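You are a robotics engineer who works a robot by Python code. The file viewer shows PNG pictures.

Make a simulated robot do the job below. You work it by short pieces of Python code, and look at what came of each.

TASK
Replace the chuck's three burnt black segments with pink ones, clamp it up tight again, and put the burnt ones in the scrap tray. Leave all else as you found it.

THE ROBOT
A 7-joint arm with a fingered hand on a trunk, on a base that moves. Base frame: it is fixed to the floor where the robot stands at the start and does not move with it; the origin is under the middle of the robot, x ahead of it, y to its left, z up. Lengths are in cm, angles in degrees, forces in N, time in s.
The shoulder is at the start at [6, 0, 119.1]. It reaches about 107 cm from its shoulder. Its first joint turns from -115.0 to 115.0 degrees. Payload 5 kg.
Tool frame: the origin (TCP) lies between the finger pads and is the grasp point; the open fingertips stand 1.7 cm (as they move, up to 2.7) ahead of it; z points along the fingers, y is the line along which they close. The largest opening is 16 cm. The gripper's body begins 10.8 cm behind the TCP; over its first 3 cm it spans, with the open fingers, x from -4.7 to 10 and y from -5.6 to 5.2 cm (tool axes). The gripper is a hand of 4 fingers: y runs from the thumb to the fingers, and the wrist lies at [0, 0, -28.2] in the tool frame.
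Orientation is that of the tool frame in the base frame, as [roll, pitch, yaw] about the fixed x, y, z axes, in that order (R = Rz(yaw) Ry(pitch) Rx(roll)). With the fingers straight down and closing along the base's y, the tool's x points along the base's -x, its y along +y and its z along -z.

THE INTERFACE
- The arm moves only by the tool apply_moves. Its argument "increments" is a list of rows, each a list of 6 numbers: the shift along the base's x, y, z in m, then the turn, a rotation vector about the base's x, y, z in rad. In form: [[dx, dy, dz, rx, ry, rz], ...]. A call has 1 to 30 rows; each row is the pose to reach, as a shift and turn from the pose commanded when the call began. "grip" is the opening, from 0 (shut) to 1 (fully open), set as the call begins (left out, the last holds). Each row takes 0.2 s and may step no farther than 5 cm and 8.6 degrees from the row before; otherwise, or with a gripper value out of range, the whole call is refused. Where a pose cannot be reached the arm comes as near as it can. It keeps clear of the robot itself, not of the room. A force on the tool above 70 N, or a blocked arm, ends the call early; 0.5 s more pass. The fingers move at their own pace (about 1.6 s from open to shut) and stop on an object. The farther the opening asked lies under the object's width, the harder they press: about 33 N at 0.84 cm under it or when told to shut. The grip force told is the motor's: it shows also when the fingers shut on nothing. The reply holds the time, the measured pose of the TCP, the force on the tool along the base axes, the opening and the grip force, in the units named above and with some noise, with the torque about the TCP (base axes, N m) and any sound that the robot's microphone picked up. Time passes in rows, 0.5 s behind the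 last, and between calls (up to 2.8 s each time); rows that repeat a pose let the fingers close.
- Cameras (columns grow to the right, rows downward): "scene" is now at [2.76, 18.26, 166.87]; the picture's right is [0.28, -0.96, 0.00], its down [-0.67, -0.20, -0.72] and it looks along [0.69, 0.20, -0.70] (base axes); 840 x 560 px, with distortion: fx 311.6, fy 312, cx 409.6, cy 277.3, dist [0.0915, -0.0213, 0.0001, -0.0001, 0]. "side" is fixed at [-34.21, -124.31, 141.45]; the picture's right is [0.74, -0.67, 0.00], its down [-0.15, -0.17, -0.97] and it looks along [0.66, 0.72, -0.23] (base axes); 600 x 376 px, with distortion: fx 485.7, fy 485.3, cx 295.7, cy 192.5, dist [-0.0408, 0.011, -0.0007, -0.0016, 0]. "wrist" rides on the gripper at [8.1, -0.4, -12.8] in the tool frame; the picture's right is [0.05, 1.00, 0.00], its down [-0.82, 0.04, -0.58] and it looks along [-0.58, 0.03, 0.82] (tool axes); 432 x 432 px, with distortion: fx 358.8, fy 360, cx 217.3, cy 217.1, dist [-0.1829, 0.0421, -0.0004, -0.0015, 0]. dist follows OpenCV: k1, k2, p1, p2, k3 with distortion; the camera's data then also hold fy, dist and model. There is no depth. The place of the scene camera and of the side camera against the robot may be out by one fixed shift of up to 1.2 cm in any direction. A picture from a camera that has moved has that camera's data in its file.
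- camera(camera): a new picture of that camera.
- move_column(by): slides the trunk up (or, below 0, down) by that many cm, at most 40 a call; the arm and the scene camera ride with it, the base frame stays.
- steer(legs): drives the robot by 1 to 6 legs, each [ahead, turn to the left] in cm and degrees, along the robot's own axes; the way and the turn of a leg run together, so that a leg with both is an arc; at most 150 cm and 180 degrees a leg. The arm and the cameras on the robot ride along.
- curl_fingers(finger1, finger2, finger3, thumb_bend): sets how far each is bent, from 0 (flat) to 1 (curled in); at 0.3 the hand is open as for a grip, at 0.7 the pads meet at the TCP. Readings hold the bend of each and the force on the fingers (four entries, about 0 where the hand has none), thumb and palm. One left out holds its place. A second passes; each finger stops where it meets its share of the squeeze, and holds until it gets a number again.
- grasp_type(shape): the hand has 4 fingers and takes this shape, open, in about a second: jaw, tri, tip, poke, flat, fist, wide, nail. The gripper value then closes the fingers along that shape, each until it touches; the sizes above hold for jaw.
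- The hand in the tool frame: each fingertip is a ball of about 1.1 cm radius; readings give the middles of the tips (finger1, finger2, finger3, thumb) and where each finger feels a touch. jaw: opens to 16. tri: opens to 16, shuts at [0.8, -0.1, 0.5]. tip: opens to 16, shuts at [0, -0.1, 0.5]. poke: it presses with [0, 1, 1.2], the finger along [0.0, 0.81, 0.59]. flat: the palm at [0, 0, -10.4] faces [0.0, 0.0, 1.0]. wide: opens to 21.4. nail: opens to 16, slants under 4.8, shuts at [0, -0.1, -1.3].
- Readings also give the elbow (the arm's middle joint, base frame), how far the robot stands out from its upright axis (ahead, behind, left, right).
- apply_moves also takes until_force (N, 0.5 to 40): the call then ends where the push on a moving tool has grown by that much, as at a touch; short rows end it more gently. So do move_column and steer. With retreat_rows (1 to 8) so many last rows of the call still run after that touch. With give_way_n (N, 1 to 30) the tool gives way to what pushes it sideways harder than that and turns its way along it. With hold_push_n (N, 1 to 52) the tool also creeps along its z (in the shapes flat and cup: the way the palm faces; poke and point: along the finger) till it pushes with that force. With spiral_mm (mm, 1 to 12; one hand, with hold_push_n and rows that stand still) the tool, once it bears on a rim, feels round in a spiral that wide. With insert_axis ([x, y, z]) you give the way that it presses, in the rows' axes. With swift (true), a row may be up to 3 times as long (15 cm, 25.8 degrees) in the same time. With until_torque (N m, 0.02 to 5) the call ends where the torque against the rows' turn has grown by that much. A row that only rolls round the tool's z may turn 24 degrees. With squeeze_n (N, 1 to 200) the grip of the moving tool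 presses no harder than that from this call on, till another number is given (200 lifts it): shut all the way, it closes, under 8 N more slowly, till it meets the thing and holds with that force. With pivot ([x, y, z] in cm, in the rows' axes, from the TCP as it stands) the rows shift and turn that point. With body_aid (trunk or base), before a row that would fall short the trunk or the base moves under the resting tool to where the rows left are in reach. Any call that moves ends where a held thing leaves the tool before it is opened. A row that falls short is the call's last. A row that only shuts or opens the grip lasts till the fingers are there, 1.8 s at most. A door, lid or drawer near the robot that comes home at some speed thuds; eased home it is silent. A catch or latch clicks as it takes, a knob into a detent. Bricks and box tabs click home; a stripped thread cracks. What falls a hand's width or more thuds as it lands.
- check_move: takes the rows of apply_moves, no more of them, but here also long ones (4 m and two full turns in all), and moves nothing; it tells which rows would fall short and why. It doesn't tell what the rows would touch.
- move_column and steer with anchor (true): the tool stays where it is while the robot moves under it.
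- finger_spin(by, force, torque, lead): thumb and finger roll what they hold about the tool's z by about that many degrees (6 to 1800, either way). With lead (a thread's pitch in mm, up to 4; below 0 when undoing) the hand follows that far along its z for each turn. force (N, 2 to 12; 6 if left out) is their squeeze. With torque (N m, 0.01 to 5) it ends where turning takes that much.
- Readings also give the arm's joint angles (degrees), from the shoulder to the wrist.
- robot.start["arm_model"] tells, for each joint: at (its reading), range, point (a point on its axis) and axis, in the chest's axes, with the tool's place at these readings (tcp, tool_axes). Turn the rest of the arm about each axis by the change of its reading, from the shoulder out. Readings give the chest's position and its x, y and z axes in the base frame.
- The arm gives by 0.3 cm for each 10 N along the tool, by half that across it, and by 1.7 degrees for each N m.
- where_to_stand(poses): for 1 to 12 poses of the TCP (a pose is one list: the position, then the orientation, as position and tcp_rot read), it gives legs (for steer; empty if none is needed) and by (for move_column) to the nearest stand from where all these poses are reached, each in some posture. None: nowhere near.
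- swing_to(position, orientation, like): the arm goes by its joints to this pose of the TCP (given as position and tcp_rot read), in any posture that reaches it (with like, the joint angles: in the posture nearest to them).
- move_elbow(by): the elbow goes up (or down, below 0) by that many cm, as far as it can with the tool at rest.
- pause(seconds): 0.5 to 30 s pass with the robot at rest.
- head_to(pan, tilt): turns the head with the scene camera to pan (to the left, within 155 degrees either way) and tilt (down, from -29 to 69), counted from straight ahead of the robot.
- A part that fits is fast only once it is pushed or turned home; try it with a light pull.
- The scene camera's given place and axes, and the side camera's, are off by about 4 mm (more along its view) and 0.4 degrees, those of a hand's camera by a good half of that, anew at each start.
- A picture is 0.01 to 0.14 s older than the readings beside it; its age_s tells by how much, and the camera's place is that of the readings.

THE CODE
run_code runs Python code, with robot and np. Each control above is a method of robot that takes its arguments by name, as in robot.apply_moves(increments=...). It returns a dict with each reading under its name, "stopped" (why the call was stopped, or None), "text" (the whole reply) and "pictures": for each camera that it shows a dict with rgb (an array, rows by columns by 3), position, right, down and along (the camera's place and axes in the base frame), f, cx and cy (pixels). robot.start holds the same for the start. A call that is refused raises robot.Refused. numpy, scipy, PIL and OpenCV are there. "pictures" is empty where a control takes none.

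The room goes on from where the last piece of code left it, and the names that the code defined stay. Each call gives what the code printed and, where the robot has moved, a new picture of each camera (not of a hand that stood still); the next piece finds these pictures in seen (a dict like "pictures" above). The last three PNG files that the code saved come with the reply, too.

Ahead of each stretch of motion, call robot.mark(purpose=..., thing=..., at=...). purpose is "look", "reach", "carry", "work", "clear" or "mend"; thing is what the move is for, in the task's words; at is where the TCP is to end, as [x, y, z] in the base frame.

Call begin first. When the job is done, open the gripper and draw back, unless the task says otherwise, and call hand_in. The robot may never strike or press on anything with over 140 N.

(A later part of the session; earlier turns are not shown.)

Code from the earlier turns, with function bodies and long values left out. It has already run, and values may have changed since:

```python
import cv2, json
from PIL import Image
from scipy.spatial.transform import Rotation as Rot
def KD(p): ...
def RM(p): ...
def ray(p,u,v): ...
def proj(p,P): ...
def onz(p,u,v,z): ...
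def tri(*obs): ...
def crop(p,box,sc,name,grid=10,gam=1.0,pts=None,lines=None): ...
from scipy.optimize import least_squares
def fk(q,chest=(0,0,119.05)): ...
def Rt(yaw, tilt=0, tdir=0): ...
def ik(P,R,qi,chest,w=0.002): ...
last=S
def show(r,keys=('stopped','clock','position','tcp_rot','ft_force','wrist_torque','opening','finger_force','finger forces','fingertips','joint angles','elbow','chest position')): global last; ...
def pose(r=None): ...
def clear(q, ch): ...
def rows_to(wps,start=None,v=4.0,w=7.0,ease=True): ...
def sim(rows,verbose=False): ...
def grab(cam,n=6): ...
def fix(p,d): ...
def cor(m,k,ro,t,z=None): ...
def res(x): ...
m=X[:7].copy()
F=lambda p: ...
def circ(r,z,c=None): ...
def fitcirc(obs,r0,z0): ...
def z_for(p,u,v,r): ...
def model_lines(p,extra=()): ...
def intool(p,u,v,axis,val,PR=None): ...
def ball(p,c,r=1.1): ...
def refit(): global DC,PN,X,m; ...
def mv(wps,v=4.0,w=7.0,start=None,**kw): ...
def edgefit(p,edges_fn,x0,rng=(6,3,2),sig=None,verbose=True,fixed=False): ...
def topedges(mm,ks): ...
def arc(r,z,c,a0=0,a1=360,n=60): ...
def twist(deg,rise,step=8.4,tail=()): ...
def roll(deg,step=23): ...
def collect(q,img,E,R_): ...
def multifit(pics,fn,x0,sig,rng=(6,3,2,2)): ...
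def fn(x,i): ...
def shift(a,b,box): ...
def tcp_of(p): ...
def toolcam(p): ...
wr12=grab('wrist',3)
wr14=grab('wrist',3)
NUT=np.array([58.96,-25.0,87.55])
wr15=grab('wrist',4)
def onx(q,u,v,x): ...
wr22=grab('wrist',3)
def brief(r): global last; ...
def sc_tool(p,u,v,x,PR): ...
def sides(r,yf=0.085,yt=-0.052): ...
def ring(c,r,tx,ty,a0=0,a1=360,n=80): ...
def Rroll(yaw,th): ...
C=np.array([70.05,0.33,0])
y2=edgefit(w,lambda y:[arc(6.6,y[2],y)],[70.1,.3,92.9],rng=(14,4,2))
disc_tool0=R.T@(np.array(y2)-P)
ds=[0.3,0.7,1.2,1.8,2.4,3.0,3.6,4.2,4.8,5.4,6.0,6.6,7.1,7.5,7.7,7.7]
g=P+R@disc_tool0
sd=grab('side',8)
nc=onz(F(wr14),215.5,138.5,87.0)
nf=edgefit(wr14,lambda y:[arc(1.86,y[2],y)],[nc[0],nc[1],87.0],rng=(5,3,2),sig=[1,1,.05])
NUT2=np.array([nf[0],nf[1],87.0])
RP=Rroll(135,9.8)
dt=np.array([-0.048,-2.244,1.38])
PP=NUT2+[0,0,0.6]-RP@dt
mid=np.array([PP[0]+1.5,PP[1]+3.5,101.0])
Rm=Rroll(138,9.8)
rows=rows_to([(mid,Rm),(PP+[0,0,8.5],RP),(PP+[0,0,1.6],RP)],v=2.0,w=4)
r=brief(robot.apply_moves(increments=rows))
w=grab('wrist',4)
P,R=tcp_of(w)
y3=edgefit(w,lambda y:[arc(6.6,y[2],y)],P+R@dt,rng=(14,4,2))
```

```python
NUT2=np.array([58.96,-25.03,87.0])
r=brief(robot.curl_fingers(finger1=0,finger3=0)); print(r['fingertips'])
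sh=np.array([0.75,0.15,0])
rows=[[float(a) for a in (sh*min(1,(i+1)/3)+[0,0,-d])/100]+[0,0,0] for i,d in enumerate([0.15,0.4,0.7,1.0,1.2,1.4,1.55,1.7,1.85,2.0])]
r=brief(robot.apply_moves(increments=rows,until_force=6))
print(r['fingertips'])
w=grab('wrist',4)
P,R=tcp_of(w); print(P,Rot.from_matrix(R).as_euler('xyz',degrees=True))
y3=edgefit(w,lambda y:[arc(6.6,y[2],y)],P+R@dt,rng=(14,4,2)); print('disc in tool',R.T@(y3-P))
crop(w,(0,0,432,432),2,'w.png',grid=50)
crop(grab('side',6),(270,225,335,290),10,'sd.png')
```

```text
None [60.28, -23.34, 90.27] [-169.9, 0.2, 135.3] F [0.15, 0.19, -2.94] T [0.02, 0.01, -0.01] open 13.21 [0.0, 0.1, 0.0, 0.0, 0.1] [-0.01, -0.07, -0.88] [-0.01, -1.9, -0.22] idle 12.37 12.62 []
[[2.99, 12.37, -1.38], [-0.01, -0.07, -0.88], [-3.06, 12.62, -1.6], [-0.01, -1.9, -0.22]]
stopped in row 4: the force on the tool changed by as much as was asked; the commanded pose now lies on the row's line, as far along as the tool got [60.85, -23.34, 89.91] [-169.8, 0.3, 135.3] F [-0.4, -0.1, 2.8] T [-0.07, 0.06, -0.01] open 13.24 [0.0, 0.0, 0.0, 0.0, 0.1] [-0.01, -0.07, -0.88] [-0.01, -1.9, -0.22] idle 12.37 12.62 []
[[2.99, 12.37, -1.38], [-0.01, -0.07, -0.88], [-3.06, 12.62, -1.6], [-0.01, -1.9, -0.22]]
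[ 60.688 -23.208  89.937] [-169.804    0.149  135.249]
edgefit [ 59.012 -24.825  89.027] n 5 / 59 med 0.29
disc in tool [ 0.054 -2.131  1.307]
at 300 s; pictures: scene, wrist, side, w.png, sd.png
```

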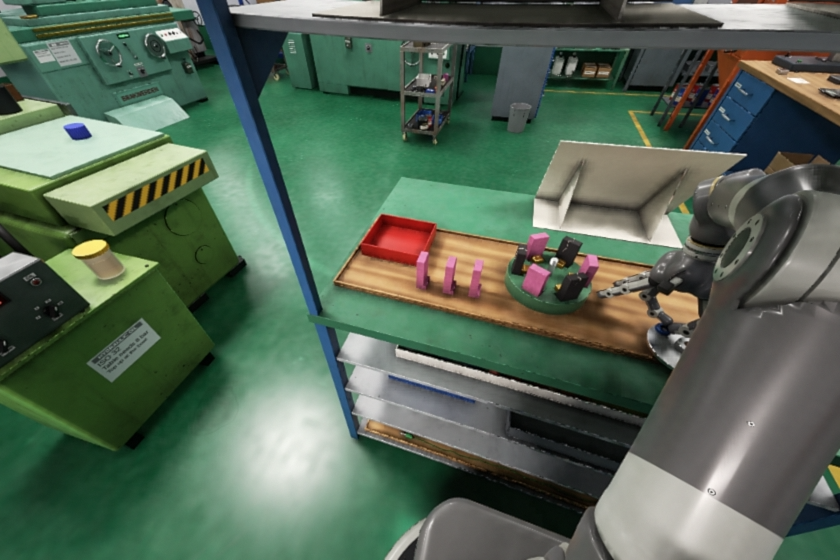

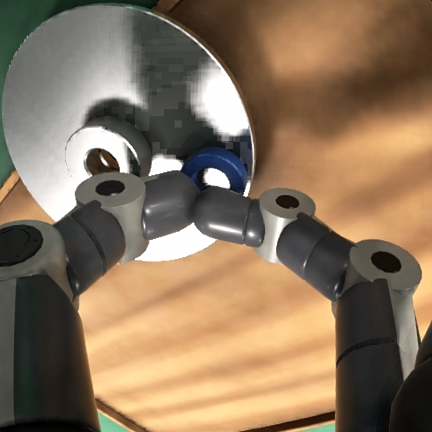

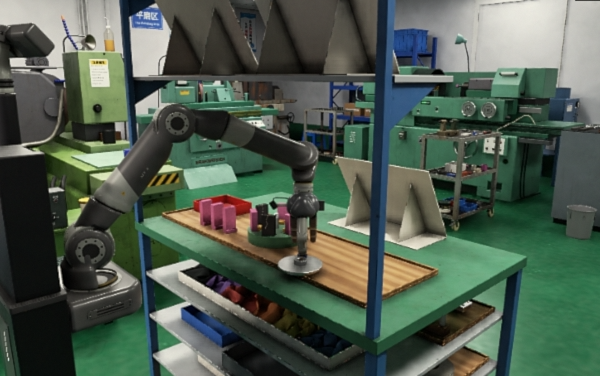

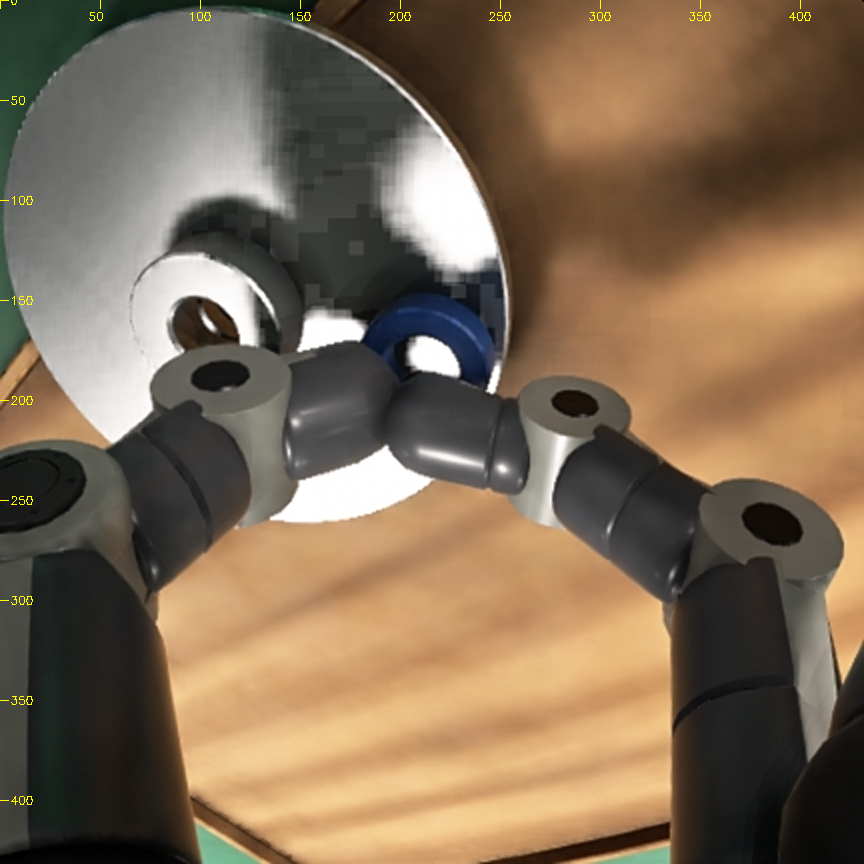

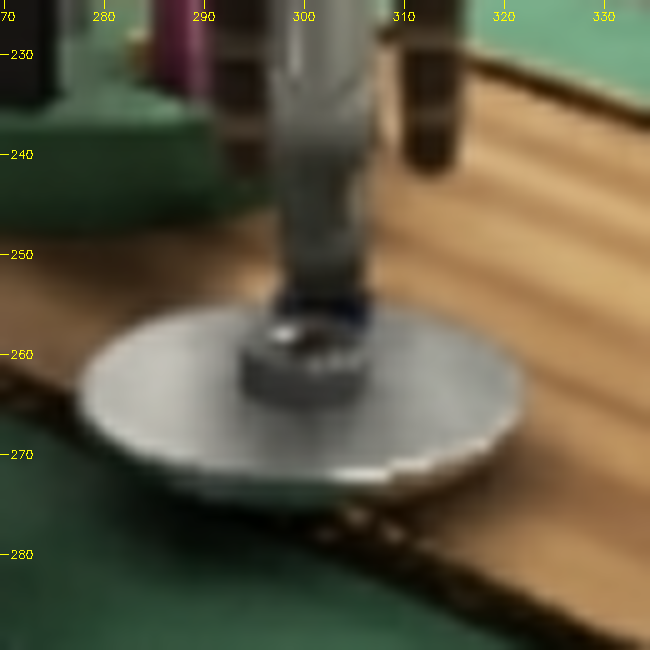

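```python
wrD=w
def tarc(r,dz,x,a0=0,a1=360,n=60):
    Rm=Rot.from_rotvec([np.radians(x[3]),np.radians(x[4]),0]).as_matrix()
    return arc(r,dz,[0,0],a0,a1,n)@Rm.T+np.array(x[:3])
pts=np.array([(50,9),(100,3.5),(150,11),(200,42),(230,78),(250,130),(253.5,170),(2,100),(10,50),(20,175),(50,218),(160,261),(200,251)])
def rs(x):
    c=proj(F(w),tarc(6.6,0,x,n=720)); return [np.min(np.linalg.norm(c-p,axis=1)) for p in pts]
so=least_squares(rs,[57,-26.5,87.6,0,0]); print(so.x,np.round(so.fun,1))
xd=edgefit(w,lambda x:[tarc(6.6,0,x),tarc(1.9,1.3,x,n=24)],so.x,rng=(4,3,2))
crop(w,(0,0,432,432),2,'w.png',grid=50,lines=[proj(F(w),tarc(6.6,0,xd)),proj(F(w),tarc(1.9,1.3,xd))])
s=grab('scene',10); sd=grab('side',10)
crop(s,(500,222,606,320),9,'s.png',gam=.8)
crop(sd,(245,195,330,285),10,'sd.png',gam=.8,lines=[proj(F(sd),tarc(6.6,0,xd))])
```

```text
[ 56.533 -26.343  88.537   3.082  -1.702] [2.8 3.2 0.4 1.  1.1 0.8 0.2 2.9 1.7 1.  2.1 0.  0.6]
edgefit [ 56.592 -26.469  88.245   0.951  -1.778] n 52 / 82 med 0.21
at 300 s; pictures: w.png, s.png, sd.png
```

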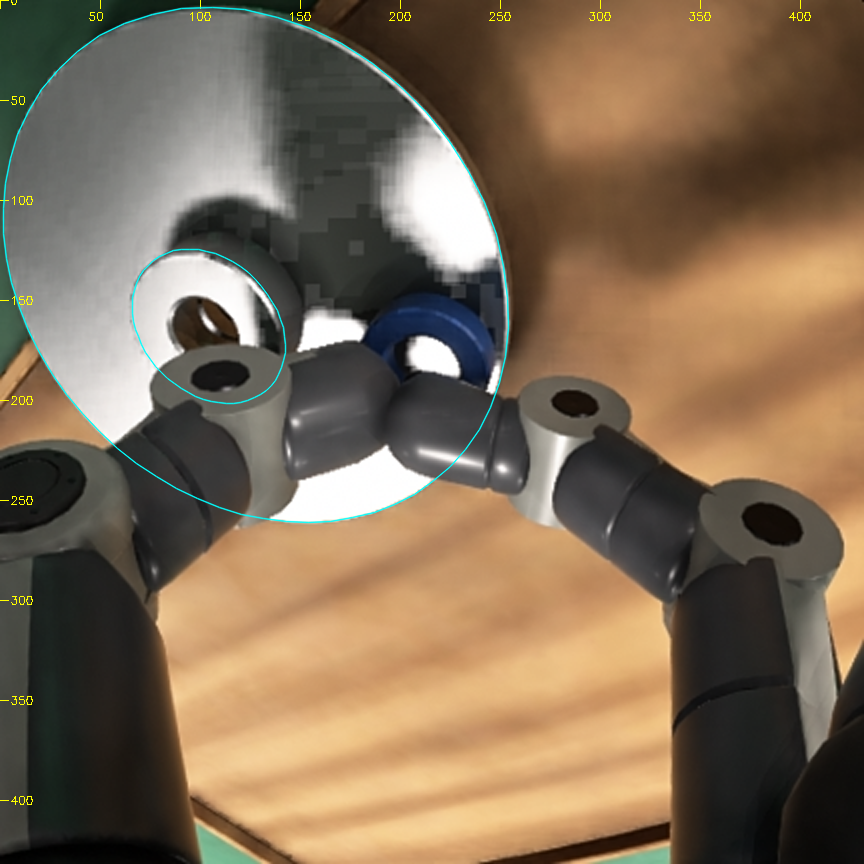

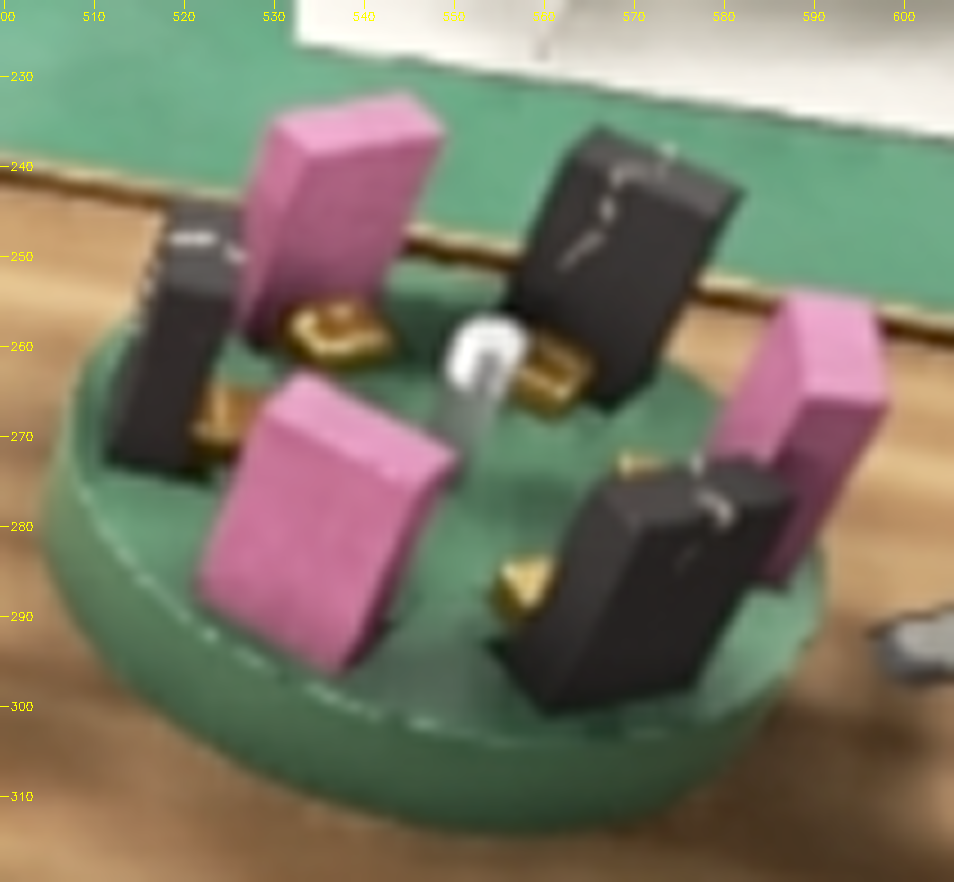

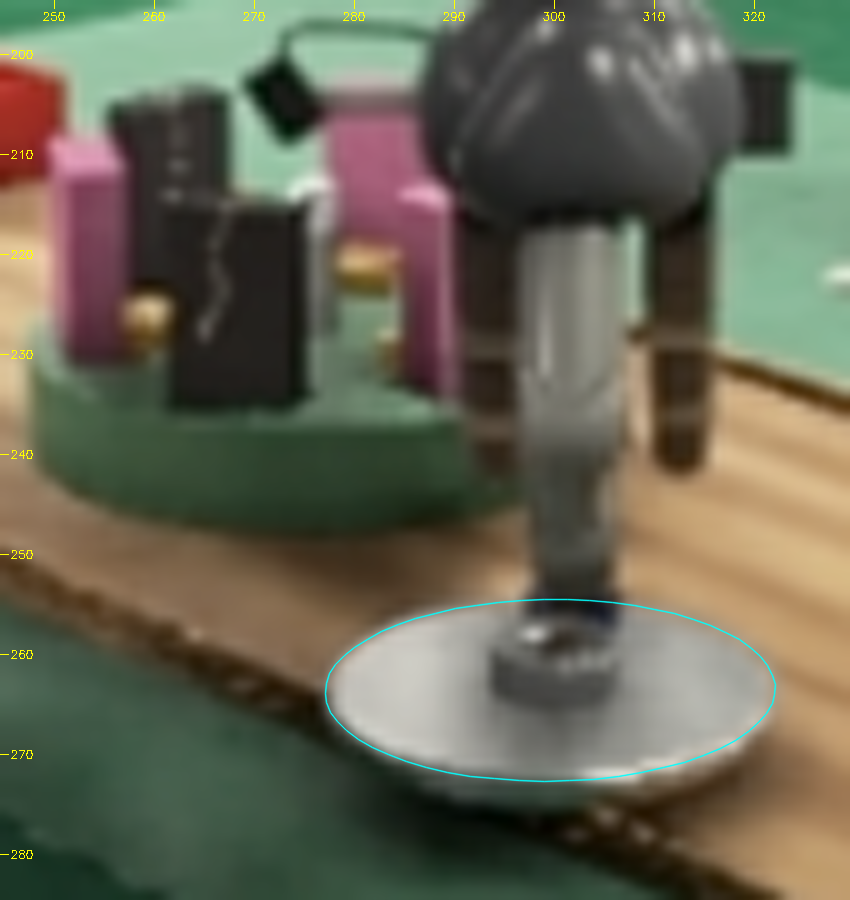

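```python
DISC=xd.copy()
P0,R0=pose()
robot.mark(purpose='clear',thing='clamp disc',at=[float(P0[0]),float(P0[1]),94.0])
r=brief(robot.apply_moves(increments=[[0,0,d/100,0,0,0] for d in (0.6,2.0,4.0)]))
wD2=grab('wrist',3)
e5=np.array([np.cos(np.radians(330.5)),np.sin(np.radians(330.5)),0])
T=C+4.6*e5+[0,0,100.3]
robot.mark(purpose='reach',thing='brass wedge of a burnt segment',at=[float(T[0]),float(T[1]),100.3])
P0,R0=pose()
rows=rows_to([(np.array([63.5,-20,100.5]),Rroll(139,7)),(np.array([69,-11,101.5]),Rroll(146,2)),(T,Rt(150.5))],v=3.2,w=5); sim(rows)
r=brief(robot.apply_moves(increments=rows,grip=0.45)); print(r['shape'],r['fingertips'])
w=grab('wrist',8); wW1=w
crop(wD2,(0,0,432,432),2,'a.png',grid=50)
crop(w,(0,0,432,432),2,'w.png',grid=50)
crop(w,(140,60,300,220),6,'w2.png',gam=.8)
```

```text
None [61.0, -23.16, 93.77] [-169.9, 0.2, 135.3] F [-1.0, 0.4, -0.2] T [-0.01, -0.01, -0.01] open 13.24 [0.0, 0.0, 0.0, 0.0, 0.0] [-0.01, -0.07, -0.88] [-0.01, -1.9, -0.22] idle 12.37 12.62 []
n 12 end q [  3.  42.   3.  50. -36. 108. -96.] max err 0.0 min shelf gap 5.9
None [73.85, -1.95, 100.33] [179.6, -0.2, 150.2] F [-0.5, 1.0, -0.1] T [0.02, 0.03, -0.01] open 7.12 [0.0, 0.0, 0.1, 0.0, 0.0] [0.05, 4.53, 0.65] [0.01, -4.81, 0.38] idle 12.38 12.4 []
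tip [[3.07, 12.38, -1.52], [0.05, 4.53, 0.65], [-2.99, 12.4, -1.52], [0.01, -4.81, 0.38]]
at 303 s; pictures: scene, wrist, side, a.png, w.png, w2.png
```

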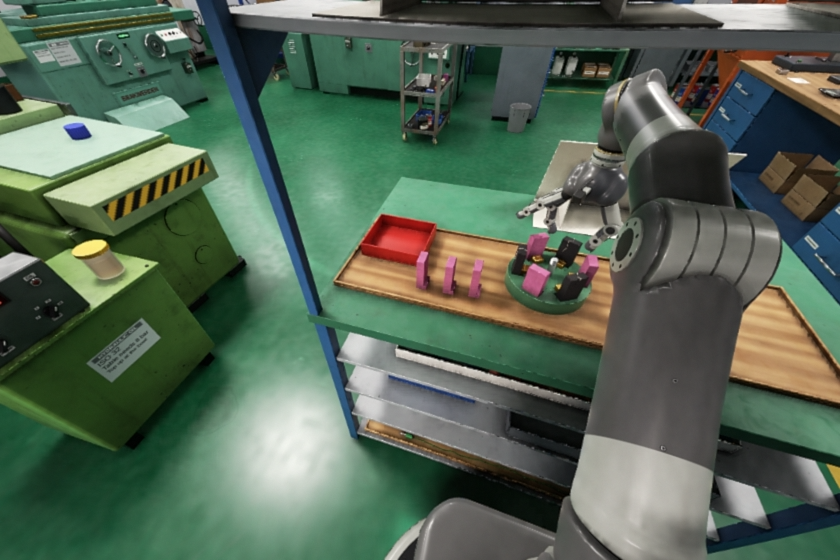

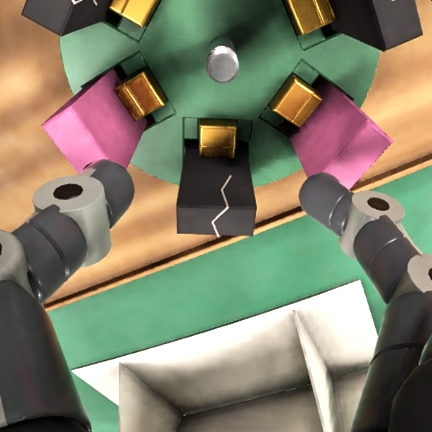

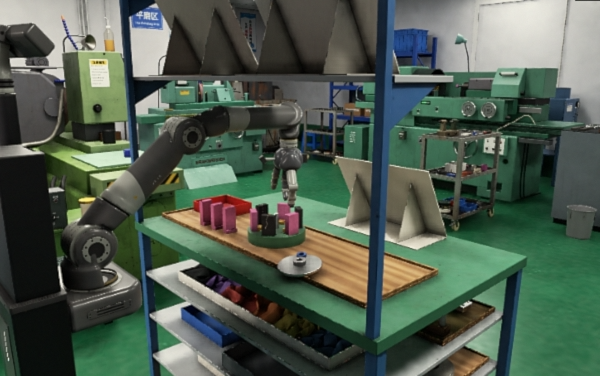

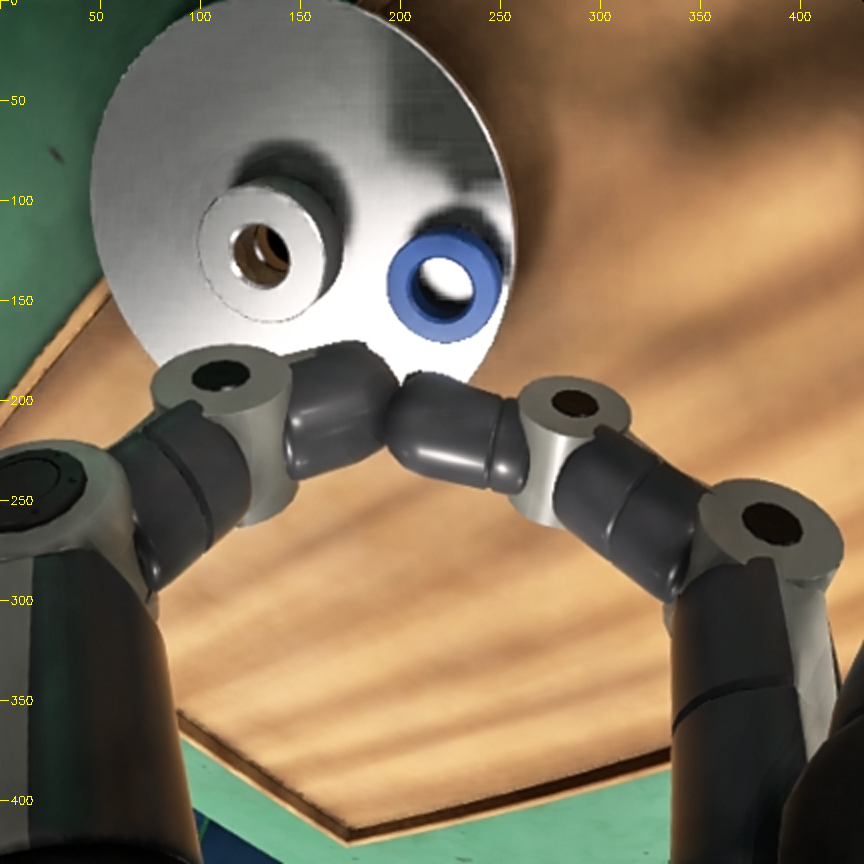

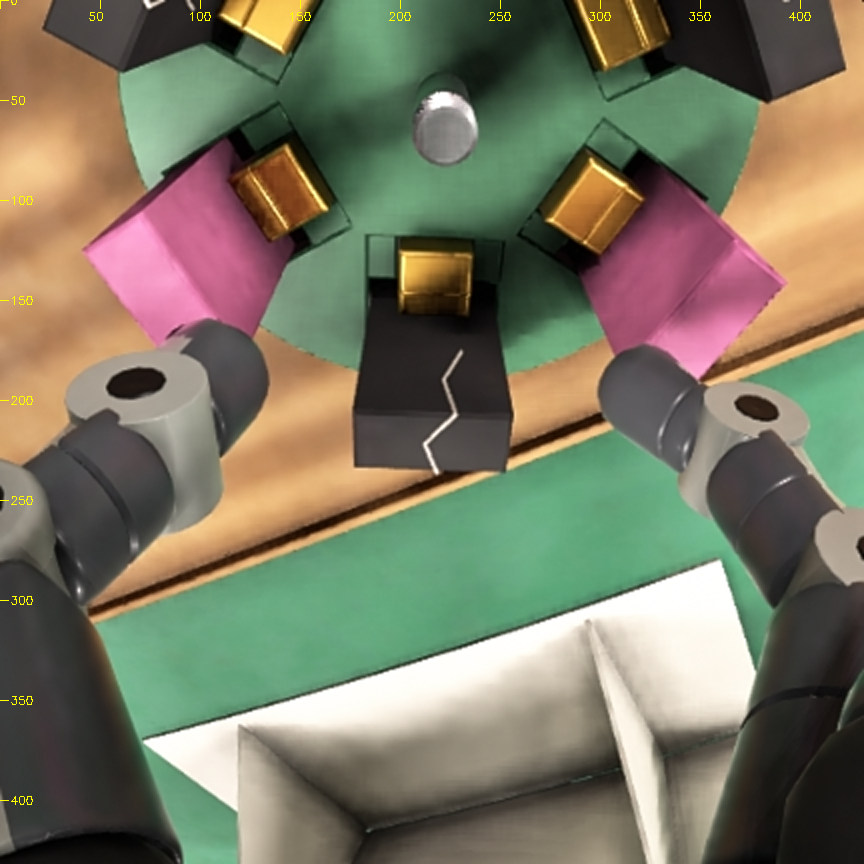

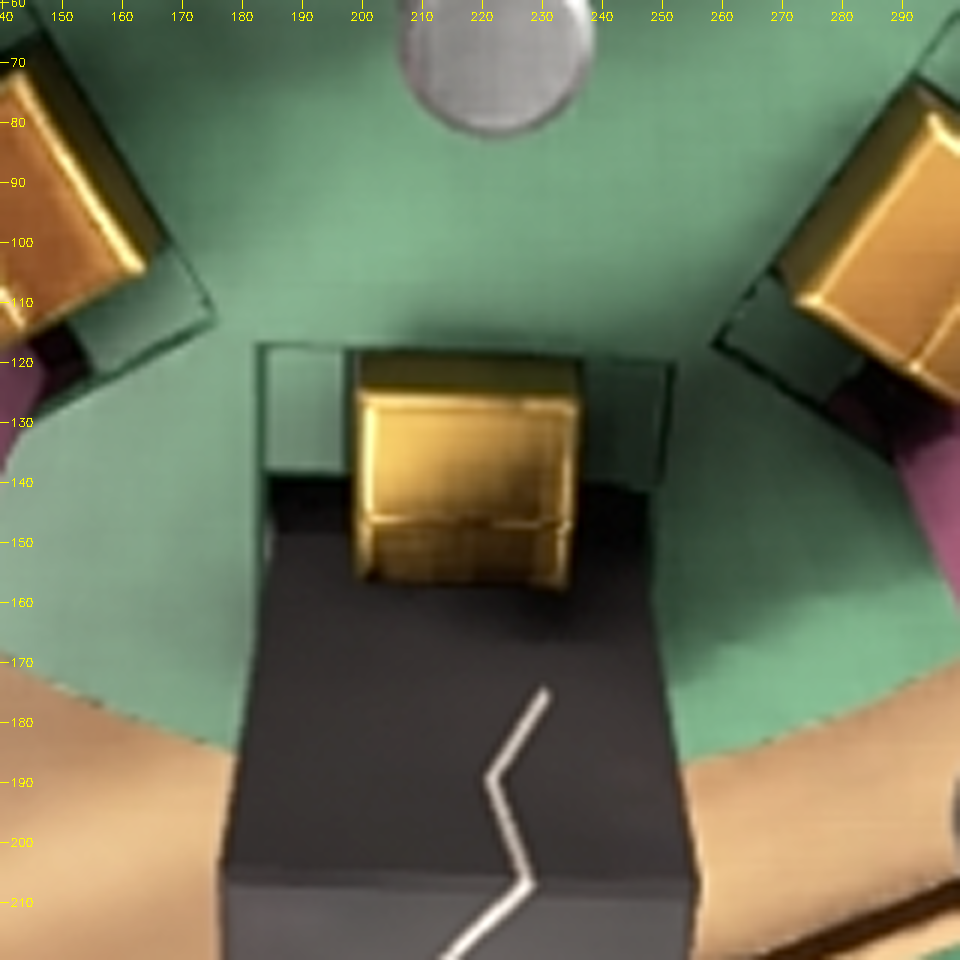

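```python
w=wW1
x=edgefit(w,lambda x:topedges(np.r_[x,m[3:]],[0,4,5]),[70.05,.3,30.5],rng=(10,5,2))
yb=edgefit(w,lambda y:[arc(10.15,y[2],y)],[70.05,.3,89.85],rng=(8,4,2))
def pk(x,k,r,t,z):
    a=np.radians(x[2]+60*k); return np.array([x[0]+r*np.cos(a)-t*np.sin(a),x[1]+r*np.sin(a)+t*np.cos(a),z])
def loc(x,k,p):
    a=np.radians(x[2]+60*k); d=np.array(p[:2])-x[:2]; return np.array([d[0]*np.cos(a)+d[1]*np.sin(a),-d[0]*np.sin(a)+d[1]*np.cos(a),p[2]]).round(2)
q=F(w)
for nm,k,uv,z in [('pocket in L',5,(182.5,116.7),89.85),('pocket in R',5,(252,120),89.85),('filler out L',5,(184,139),89.85),('filler out R',5,(249,141.5),89.85),('wedge base L',5,(199.5,118),89.85),('wedge base R',5,(236.5,119.5),89.85),('top in L',5,(199.3,124.5),91.1),('top in R',5,(236.3,126),91.1),('line L',5,(199,146.3),91.1),('line R',5,(235.3,147.2),91.1),('nose L',5,(199,156.5),91.1),('nose R',5,(234.5,158),91.1),('seg foot L',5,(186,148.5),89.85)]:
    print(nm,loc(x,k,onz(q,uv[0],uv[1],z)))
crop(w,(90,30,200,140),8,'a.png',gam=.7)
crop(w,(245,45,355,155),8,'b.png',gam=.7)
crop(w,(90,0,360,60),4,'c.png',gam=.7)
```

```text
edgefit [70.165  0.284 30.498] n 68 / 96 med 0.41
edgefit [70.173  0.301 89.915] n 18 / 59 med 0.1
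pocket in L [ 4.54 -2.36 89.85]
pocket in R [ 4.57  2.34 89.85]
filler out L [ 6.15 -2.26 89.85]
filler out R [ 6.15  2.27 89.85]
wedge base L [ 4.59 -1.21 89.85]
wedge base R [ 4.59  1.28 89.85]
top in L [ 4.59 -1.18 91.1 ]
top in R [ 4.59  1.21 91.1 ]
line L [ 6.11 -1.17 91.1 ]
line R [ 6.08  1.24 91.1 ]
nose L [ 6.86 -1.16 91.1 ]
nose R [ 6.87  1.24 91.1 ]
seg foot L [ 6.87 -2.13 89.85]
at 303 s; pictures: a.png, b.png, c.png
```

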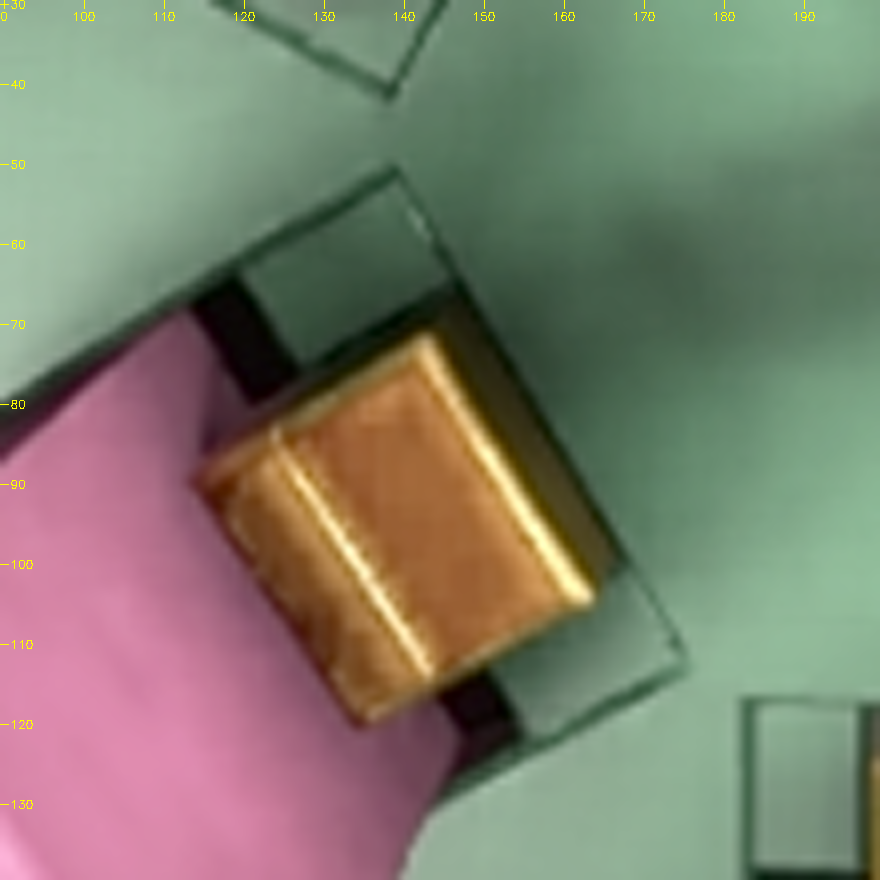

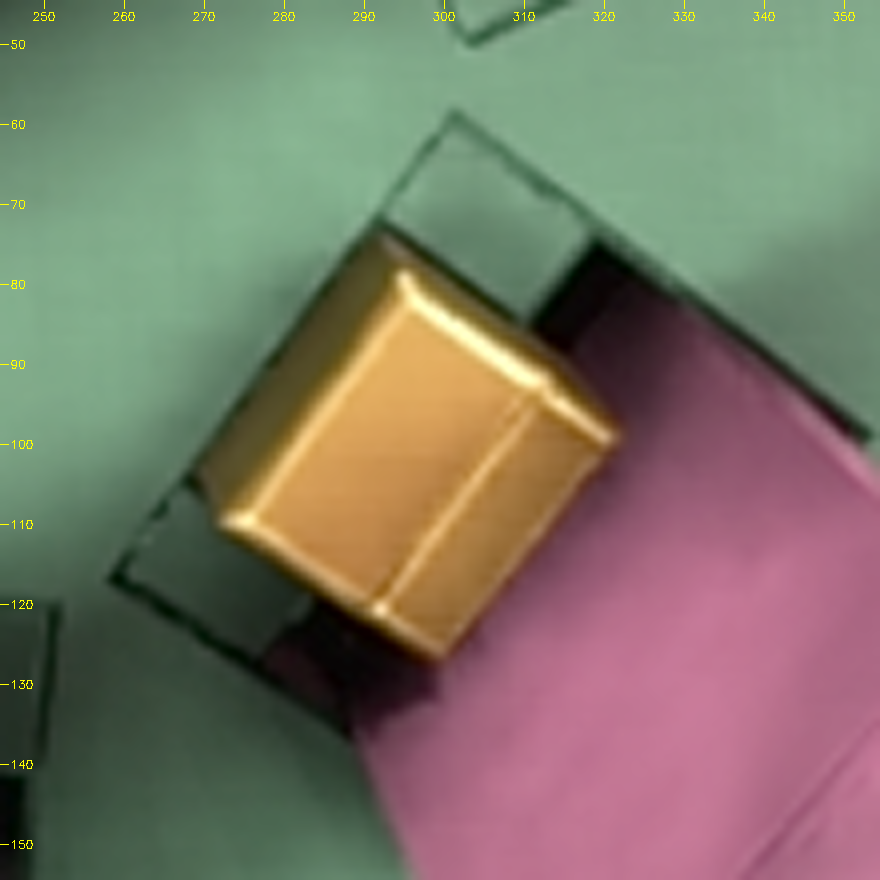

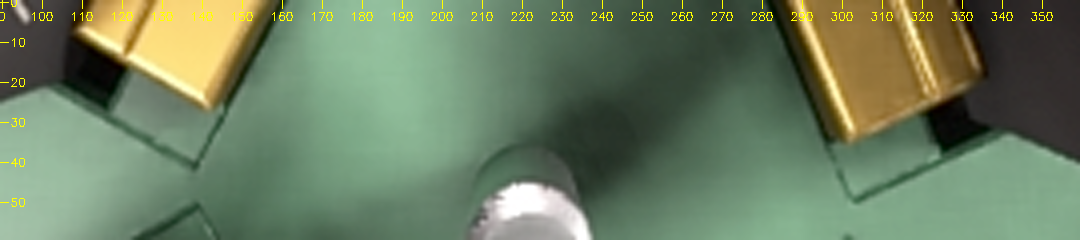

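```python
names=[n for n in globals() if n.startswith('wr') and n[2:].isdigit()]
names.sort(key=lambda n:int(n[2:]))
tl=[]
for n in names:
    im=cv2.resize(globals()[n]['rgb'],(170,170),interpolation=cv2.INTER_AREA).copy(); cv2.putText(im,n,(3,14),0,.5,(255,255,0),1); tl.append(im)
while len(tl)%8: tl.append(np.zeros_like(tl[0]))
Image.fromarray(np.vstack([np.hstack(tl[i:i+8]) for i in range(0,len(tl),8)])).save('a.png')
```

```text
at 303 s; pictures: a.png
```

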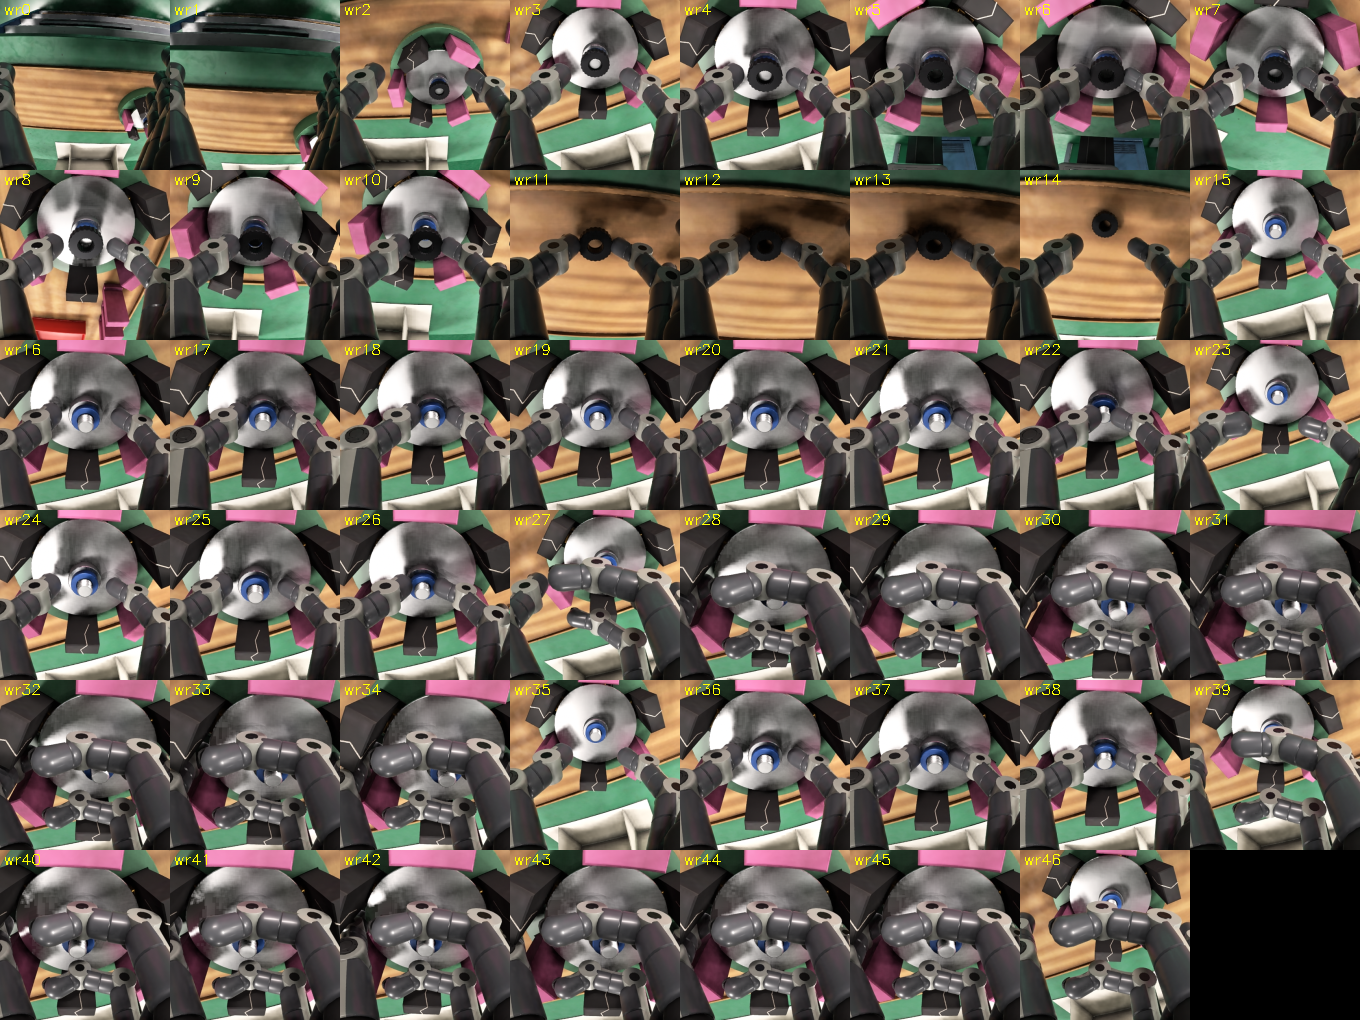

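```python
crop(wr22,(0,100,432,432),3,'a.png',grid=20,gam=.7)
crop(wr12,(0,100,432,432),3,'b.png',grid=20,gam=.6)
s=grab('scene',10)
crop(s,(505,135,645,270),7,'s.png',gam=.8)
print(last['fingertips'])
```

```text
[[3.07, 12.38, -1.52], [0.05, 4.53, 0.65], [-2.99, 12.4, -1.52], [0.01, -4.81, 0.38]]
at 303 s; pictures: a.png, b.png, s.png
```

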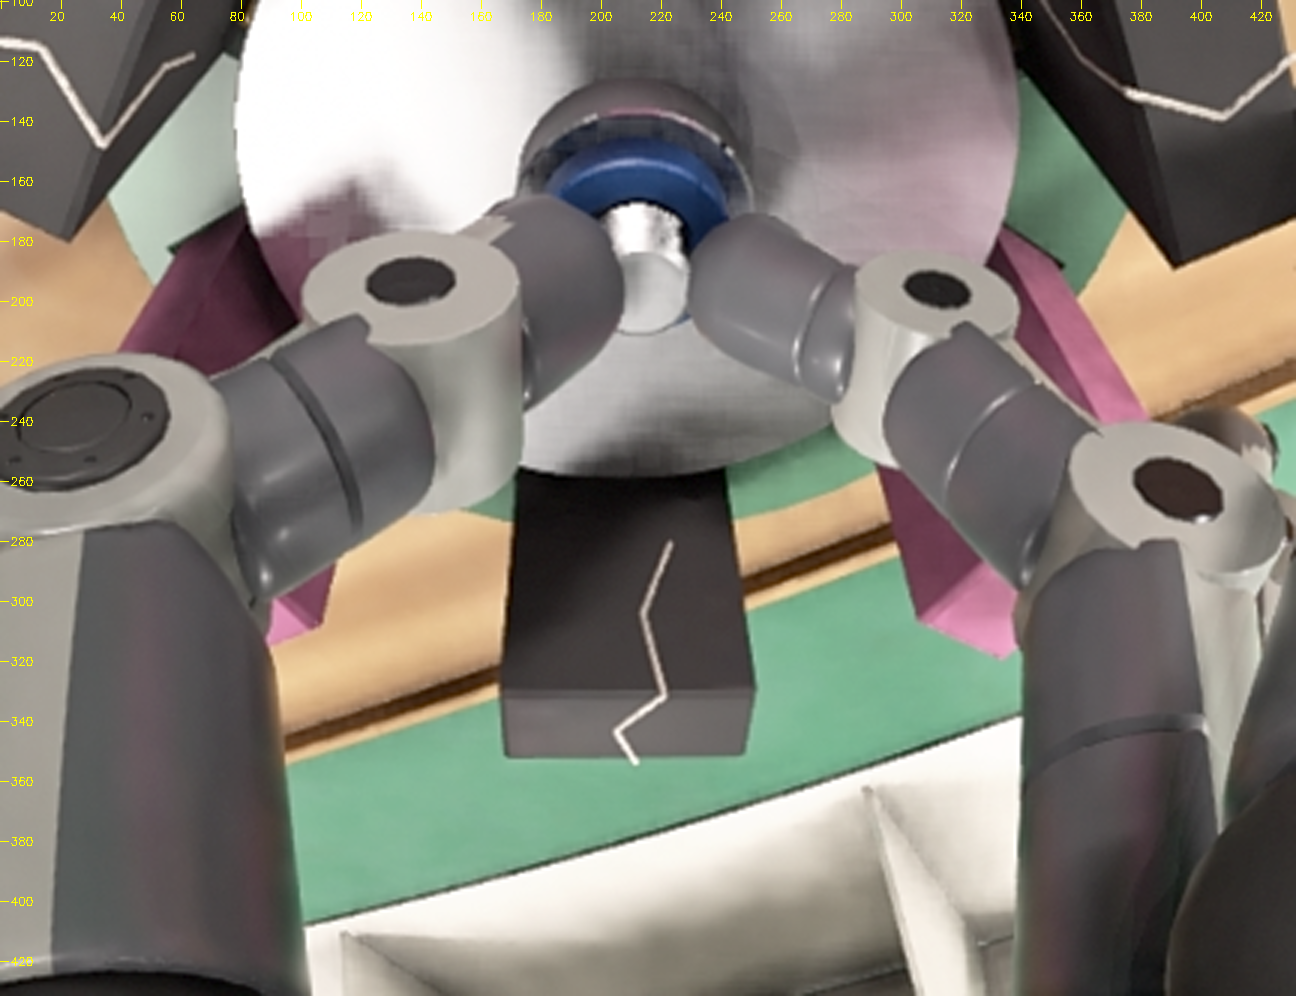

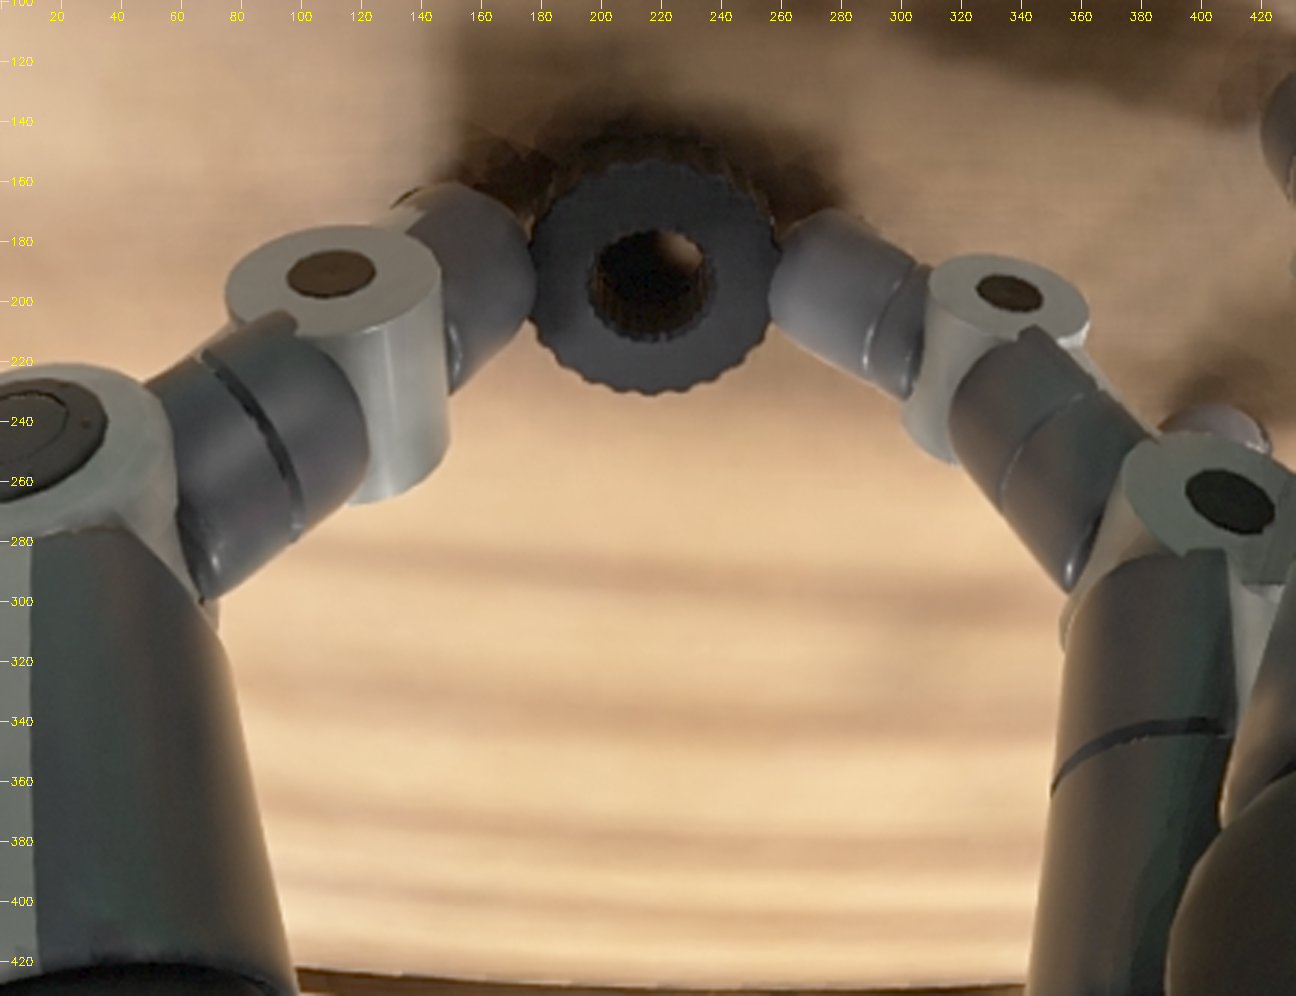

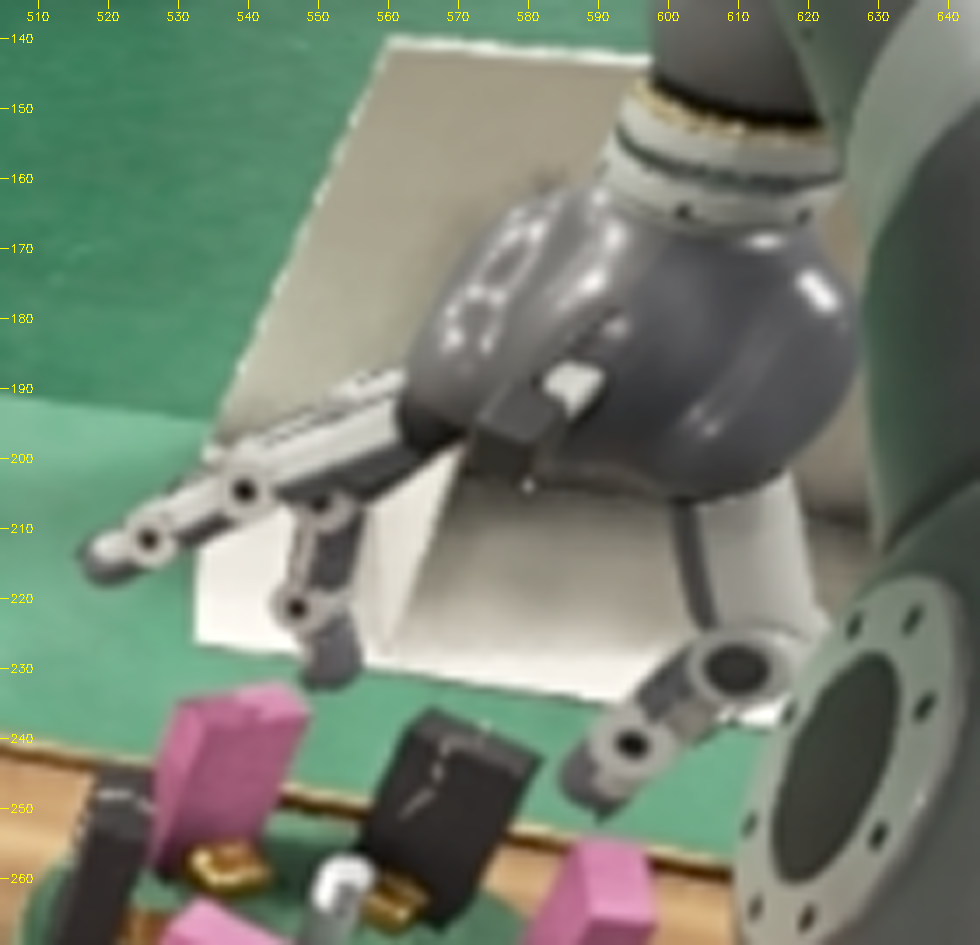

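```python
tc=toolcam(wW1)
D={'op0.8':dict(tD=(136,193),tP=(26,242),fD=(312,196),fP=(392,262),ttip=(179,193),ftip=(255,195)),
   'op3.7':dict(tD=(110,191),tP=(4,247),fD=(336,197),fP=(409,266),ttip=(149,189),ftip=(281,194)),
   'op7.1':dict(tD=(67.5,191.5),fD=(377.5,204),ttip=(105,190),ftip=(325,197))}
for k,d in D.items():
    print(k)
    for n,uv in d.items():
        xs={'tD':1.2,'tP':1.5,'fD':1.1,'fP':1.15,'ttip':0,'ftip':0}[n]
        print('  ',n,onx(tc,uv[0],uv[1],xs).round(2))
# scene view of idle finger1 and others
P,R=tcp_of(wW1); q=F(s)
def ontool(q,u,v,xs):
    o,d=ray(q,u,v); o=R.T@(o-P); d=R.T@d; return (o+d*(xs-o[0])/d[0]).round(2)
for n,uv,xs in [('idle tip',(520,214.5),3),('idle DIP',(526,211.5),4.1),('idle PIP',(539.5,204.5),4.15),('f2 DIP',(547,221.3),1.1),('f2 PIP',(550.3,206.7),1.15),('f2 tip',(552,229.5),0),('tD',(594.8,241),1.2),('tP',(610,230.3),1.5),('ttip',(589.3,246),0),('nail',(590.5,251),0)]:
    print(n,ontool(q,uv[0],uv[1],xs))
# widths
for n,a,b,xs in [('tD disc',(75,195),(146,195),1.2),('fD disc',(309,198),(362,201),1.1),('fP disc',(357,258),(428,270),1.15),('tP disc',(26,242),(76,252),1.5)]:
    print(n,np.linalg.norm(onx(tc,*a,xs)-onx(tc,*b,xs)).round(2))
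```

```text
op0.8
   tD [ 1.2  -2.92 -1.93]
   tP [ 1.5  -5.53 -5.3 ]
   fD [ 1.1   3.63 -1.46]
   fP [ 1.15  5.36 -5.19]
   ttip [ 0.   -1.56  0.15]
   ftip [0.   1.7  0.24]
op3.7
   tD [ 1.2  -3.89 -1.86]
   tP [ 1.5  -6.1  -5.58]
   fD [ 1.1   4.59 -1.44]
   fP [ 1.15  5.87 -5.36]
   ttip [ 0.   -2.88  0.39]
   ftip [0.   2.87 0.43]
op7.1
   tD [ 1.2  -5.46 -1.99]
   fD [ 1.1   6.18 -1.8 ]
   ttip [ 0.   -4.77  0.17]
   ftip [0.   4.85 0.35]
idle tip [ 3.   12.4  -1.68]
idle DIP [ 4.1  10.67 -3.85]
idle PIP [ 4.15  8.05 -6.96]
f2 DIP [ 1.1   6.05 -1.79]
f2 PIP [ 1.15  6.56 -5.72]
f2 tip [0.   4.53 0.46]
tD [ 1.2  -5.46 -2.08]
tP [ 1.5  -7.09 -6.02]
ttip [ 0.   -4.74  0.44]
nail [ 0.   -5.47  1.53]
tD disc 2.57
fD disc 2.12
fP disc 2.27
tP disc 1.65
at 303 s; pictures: none, as the robot has not moved
```

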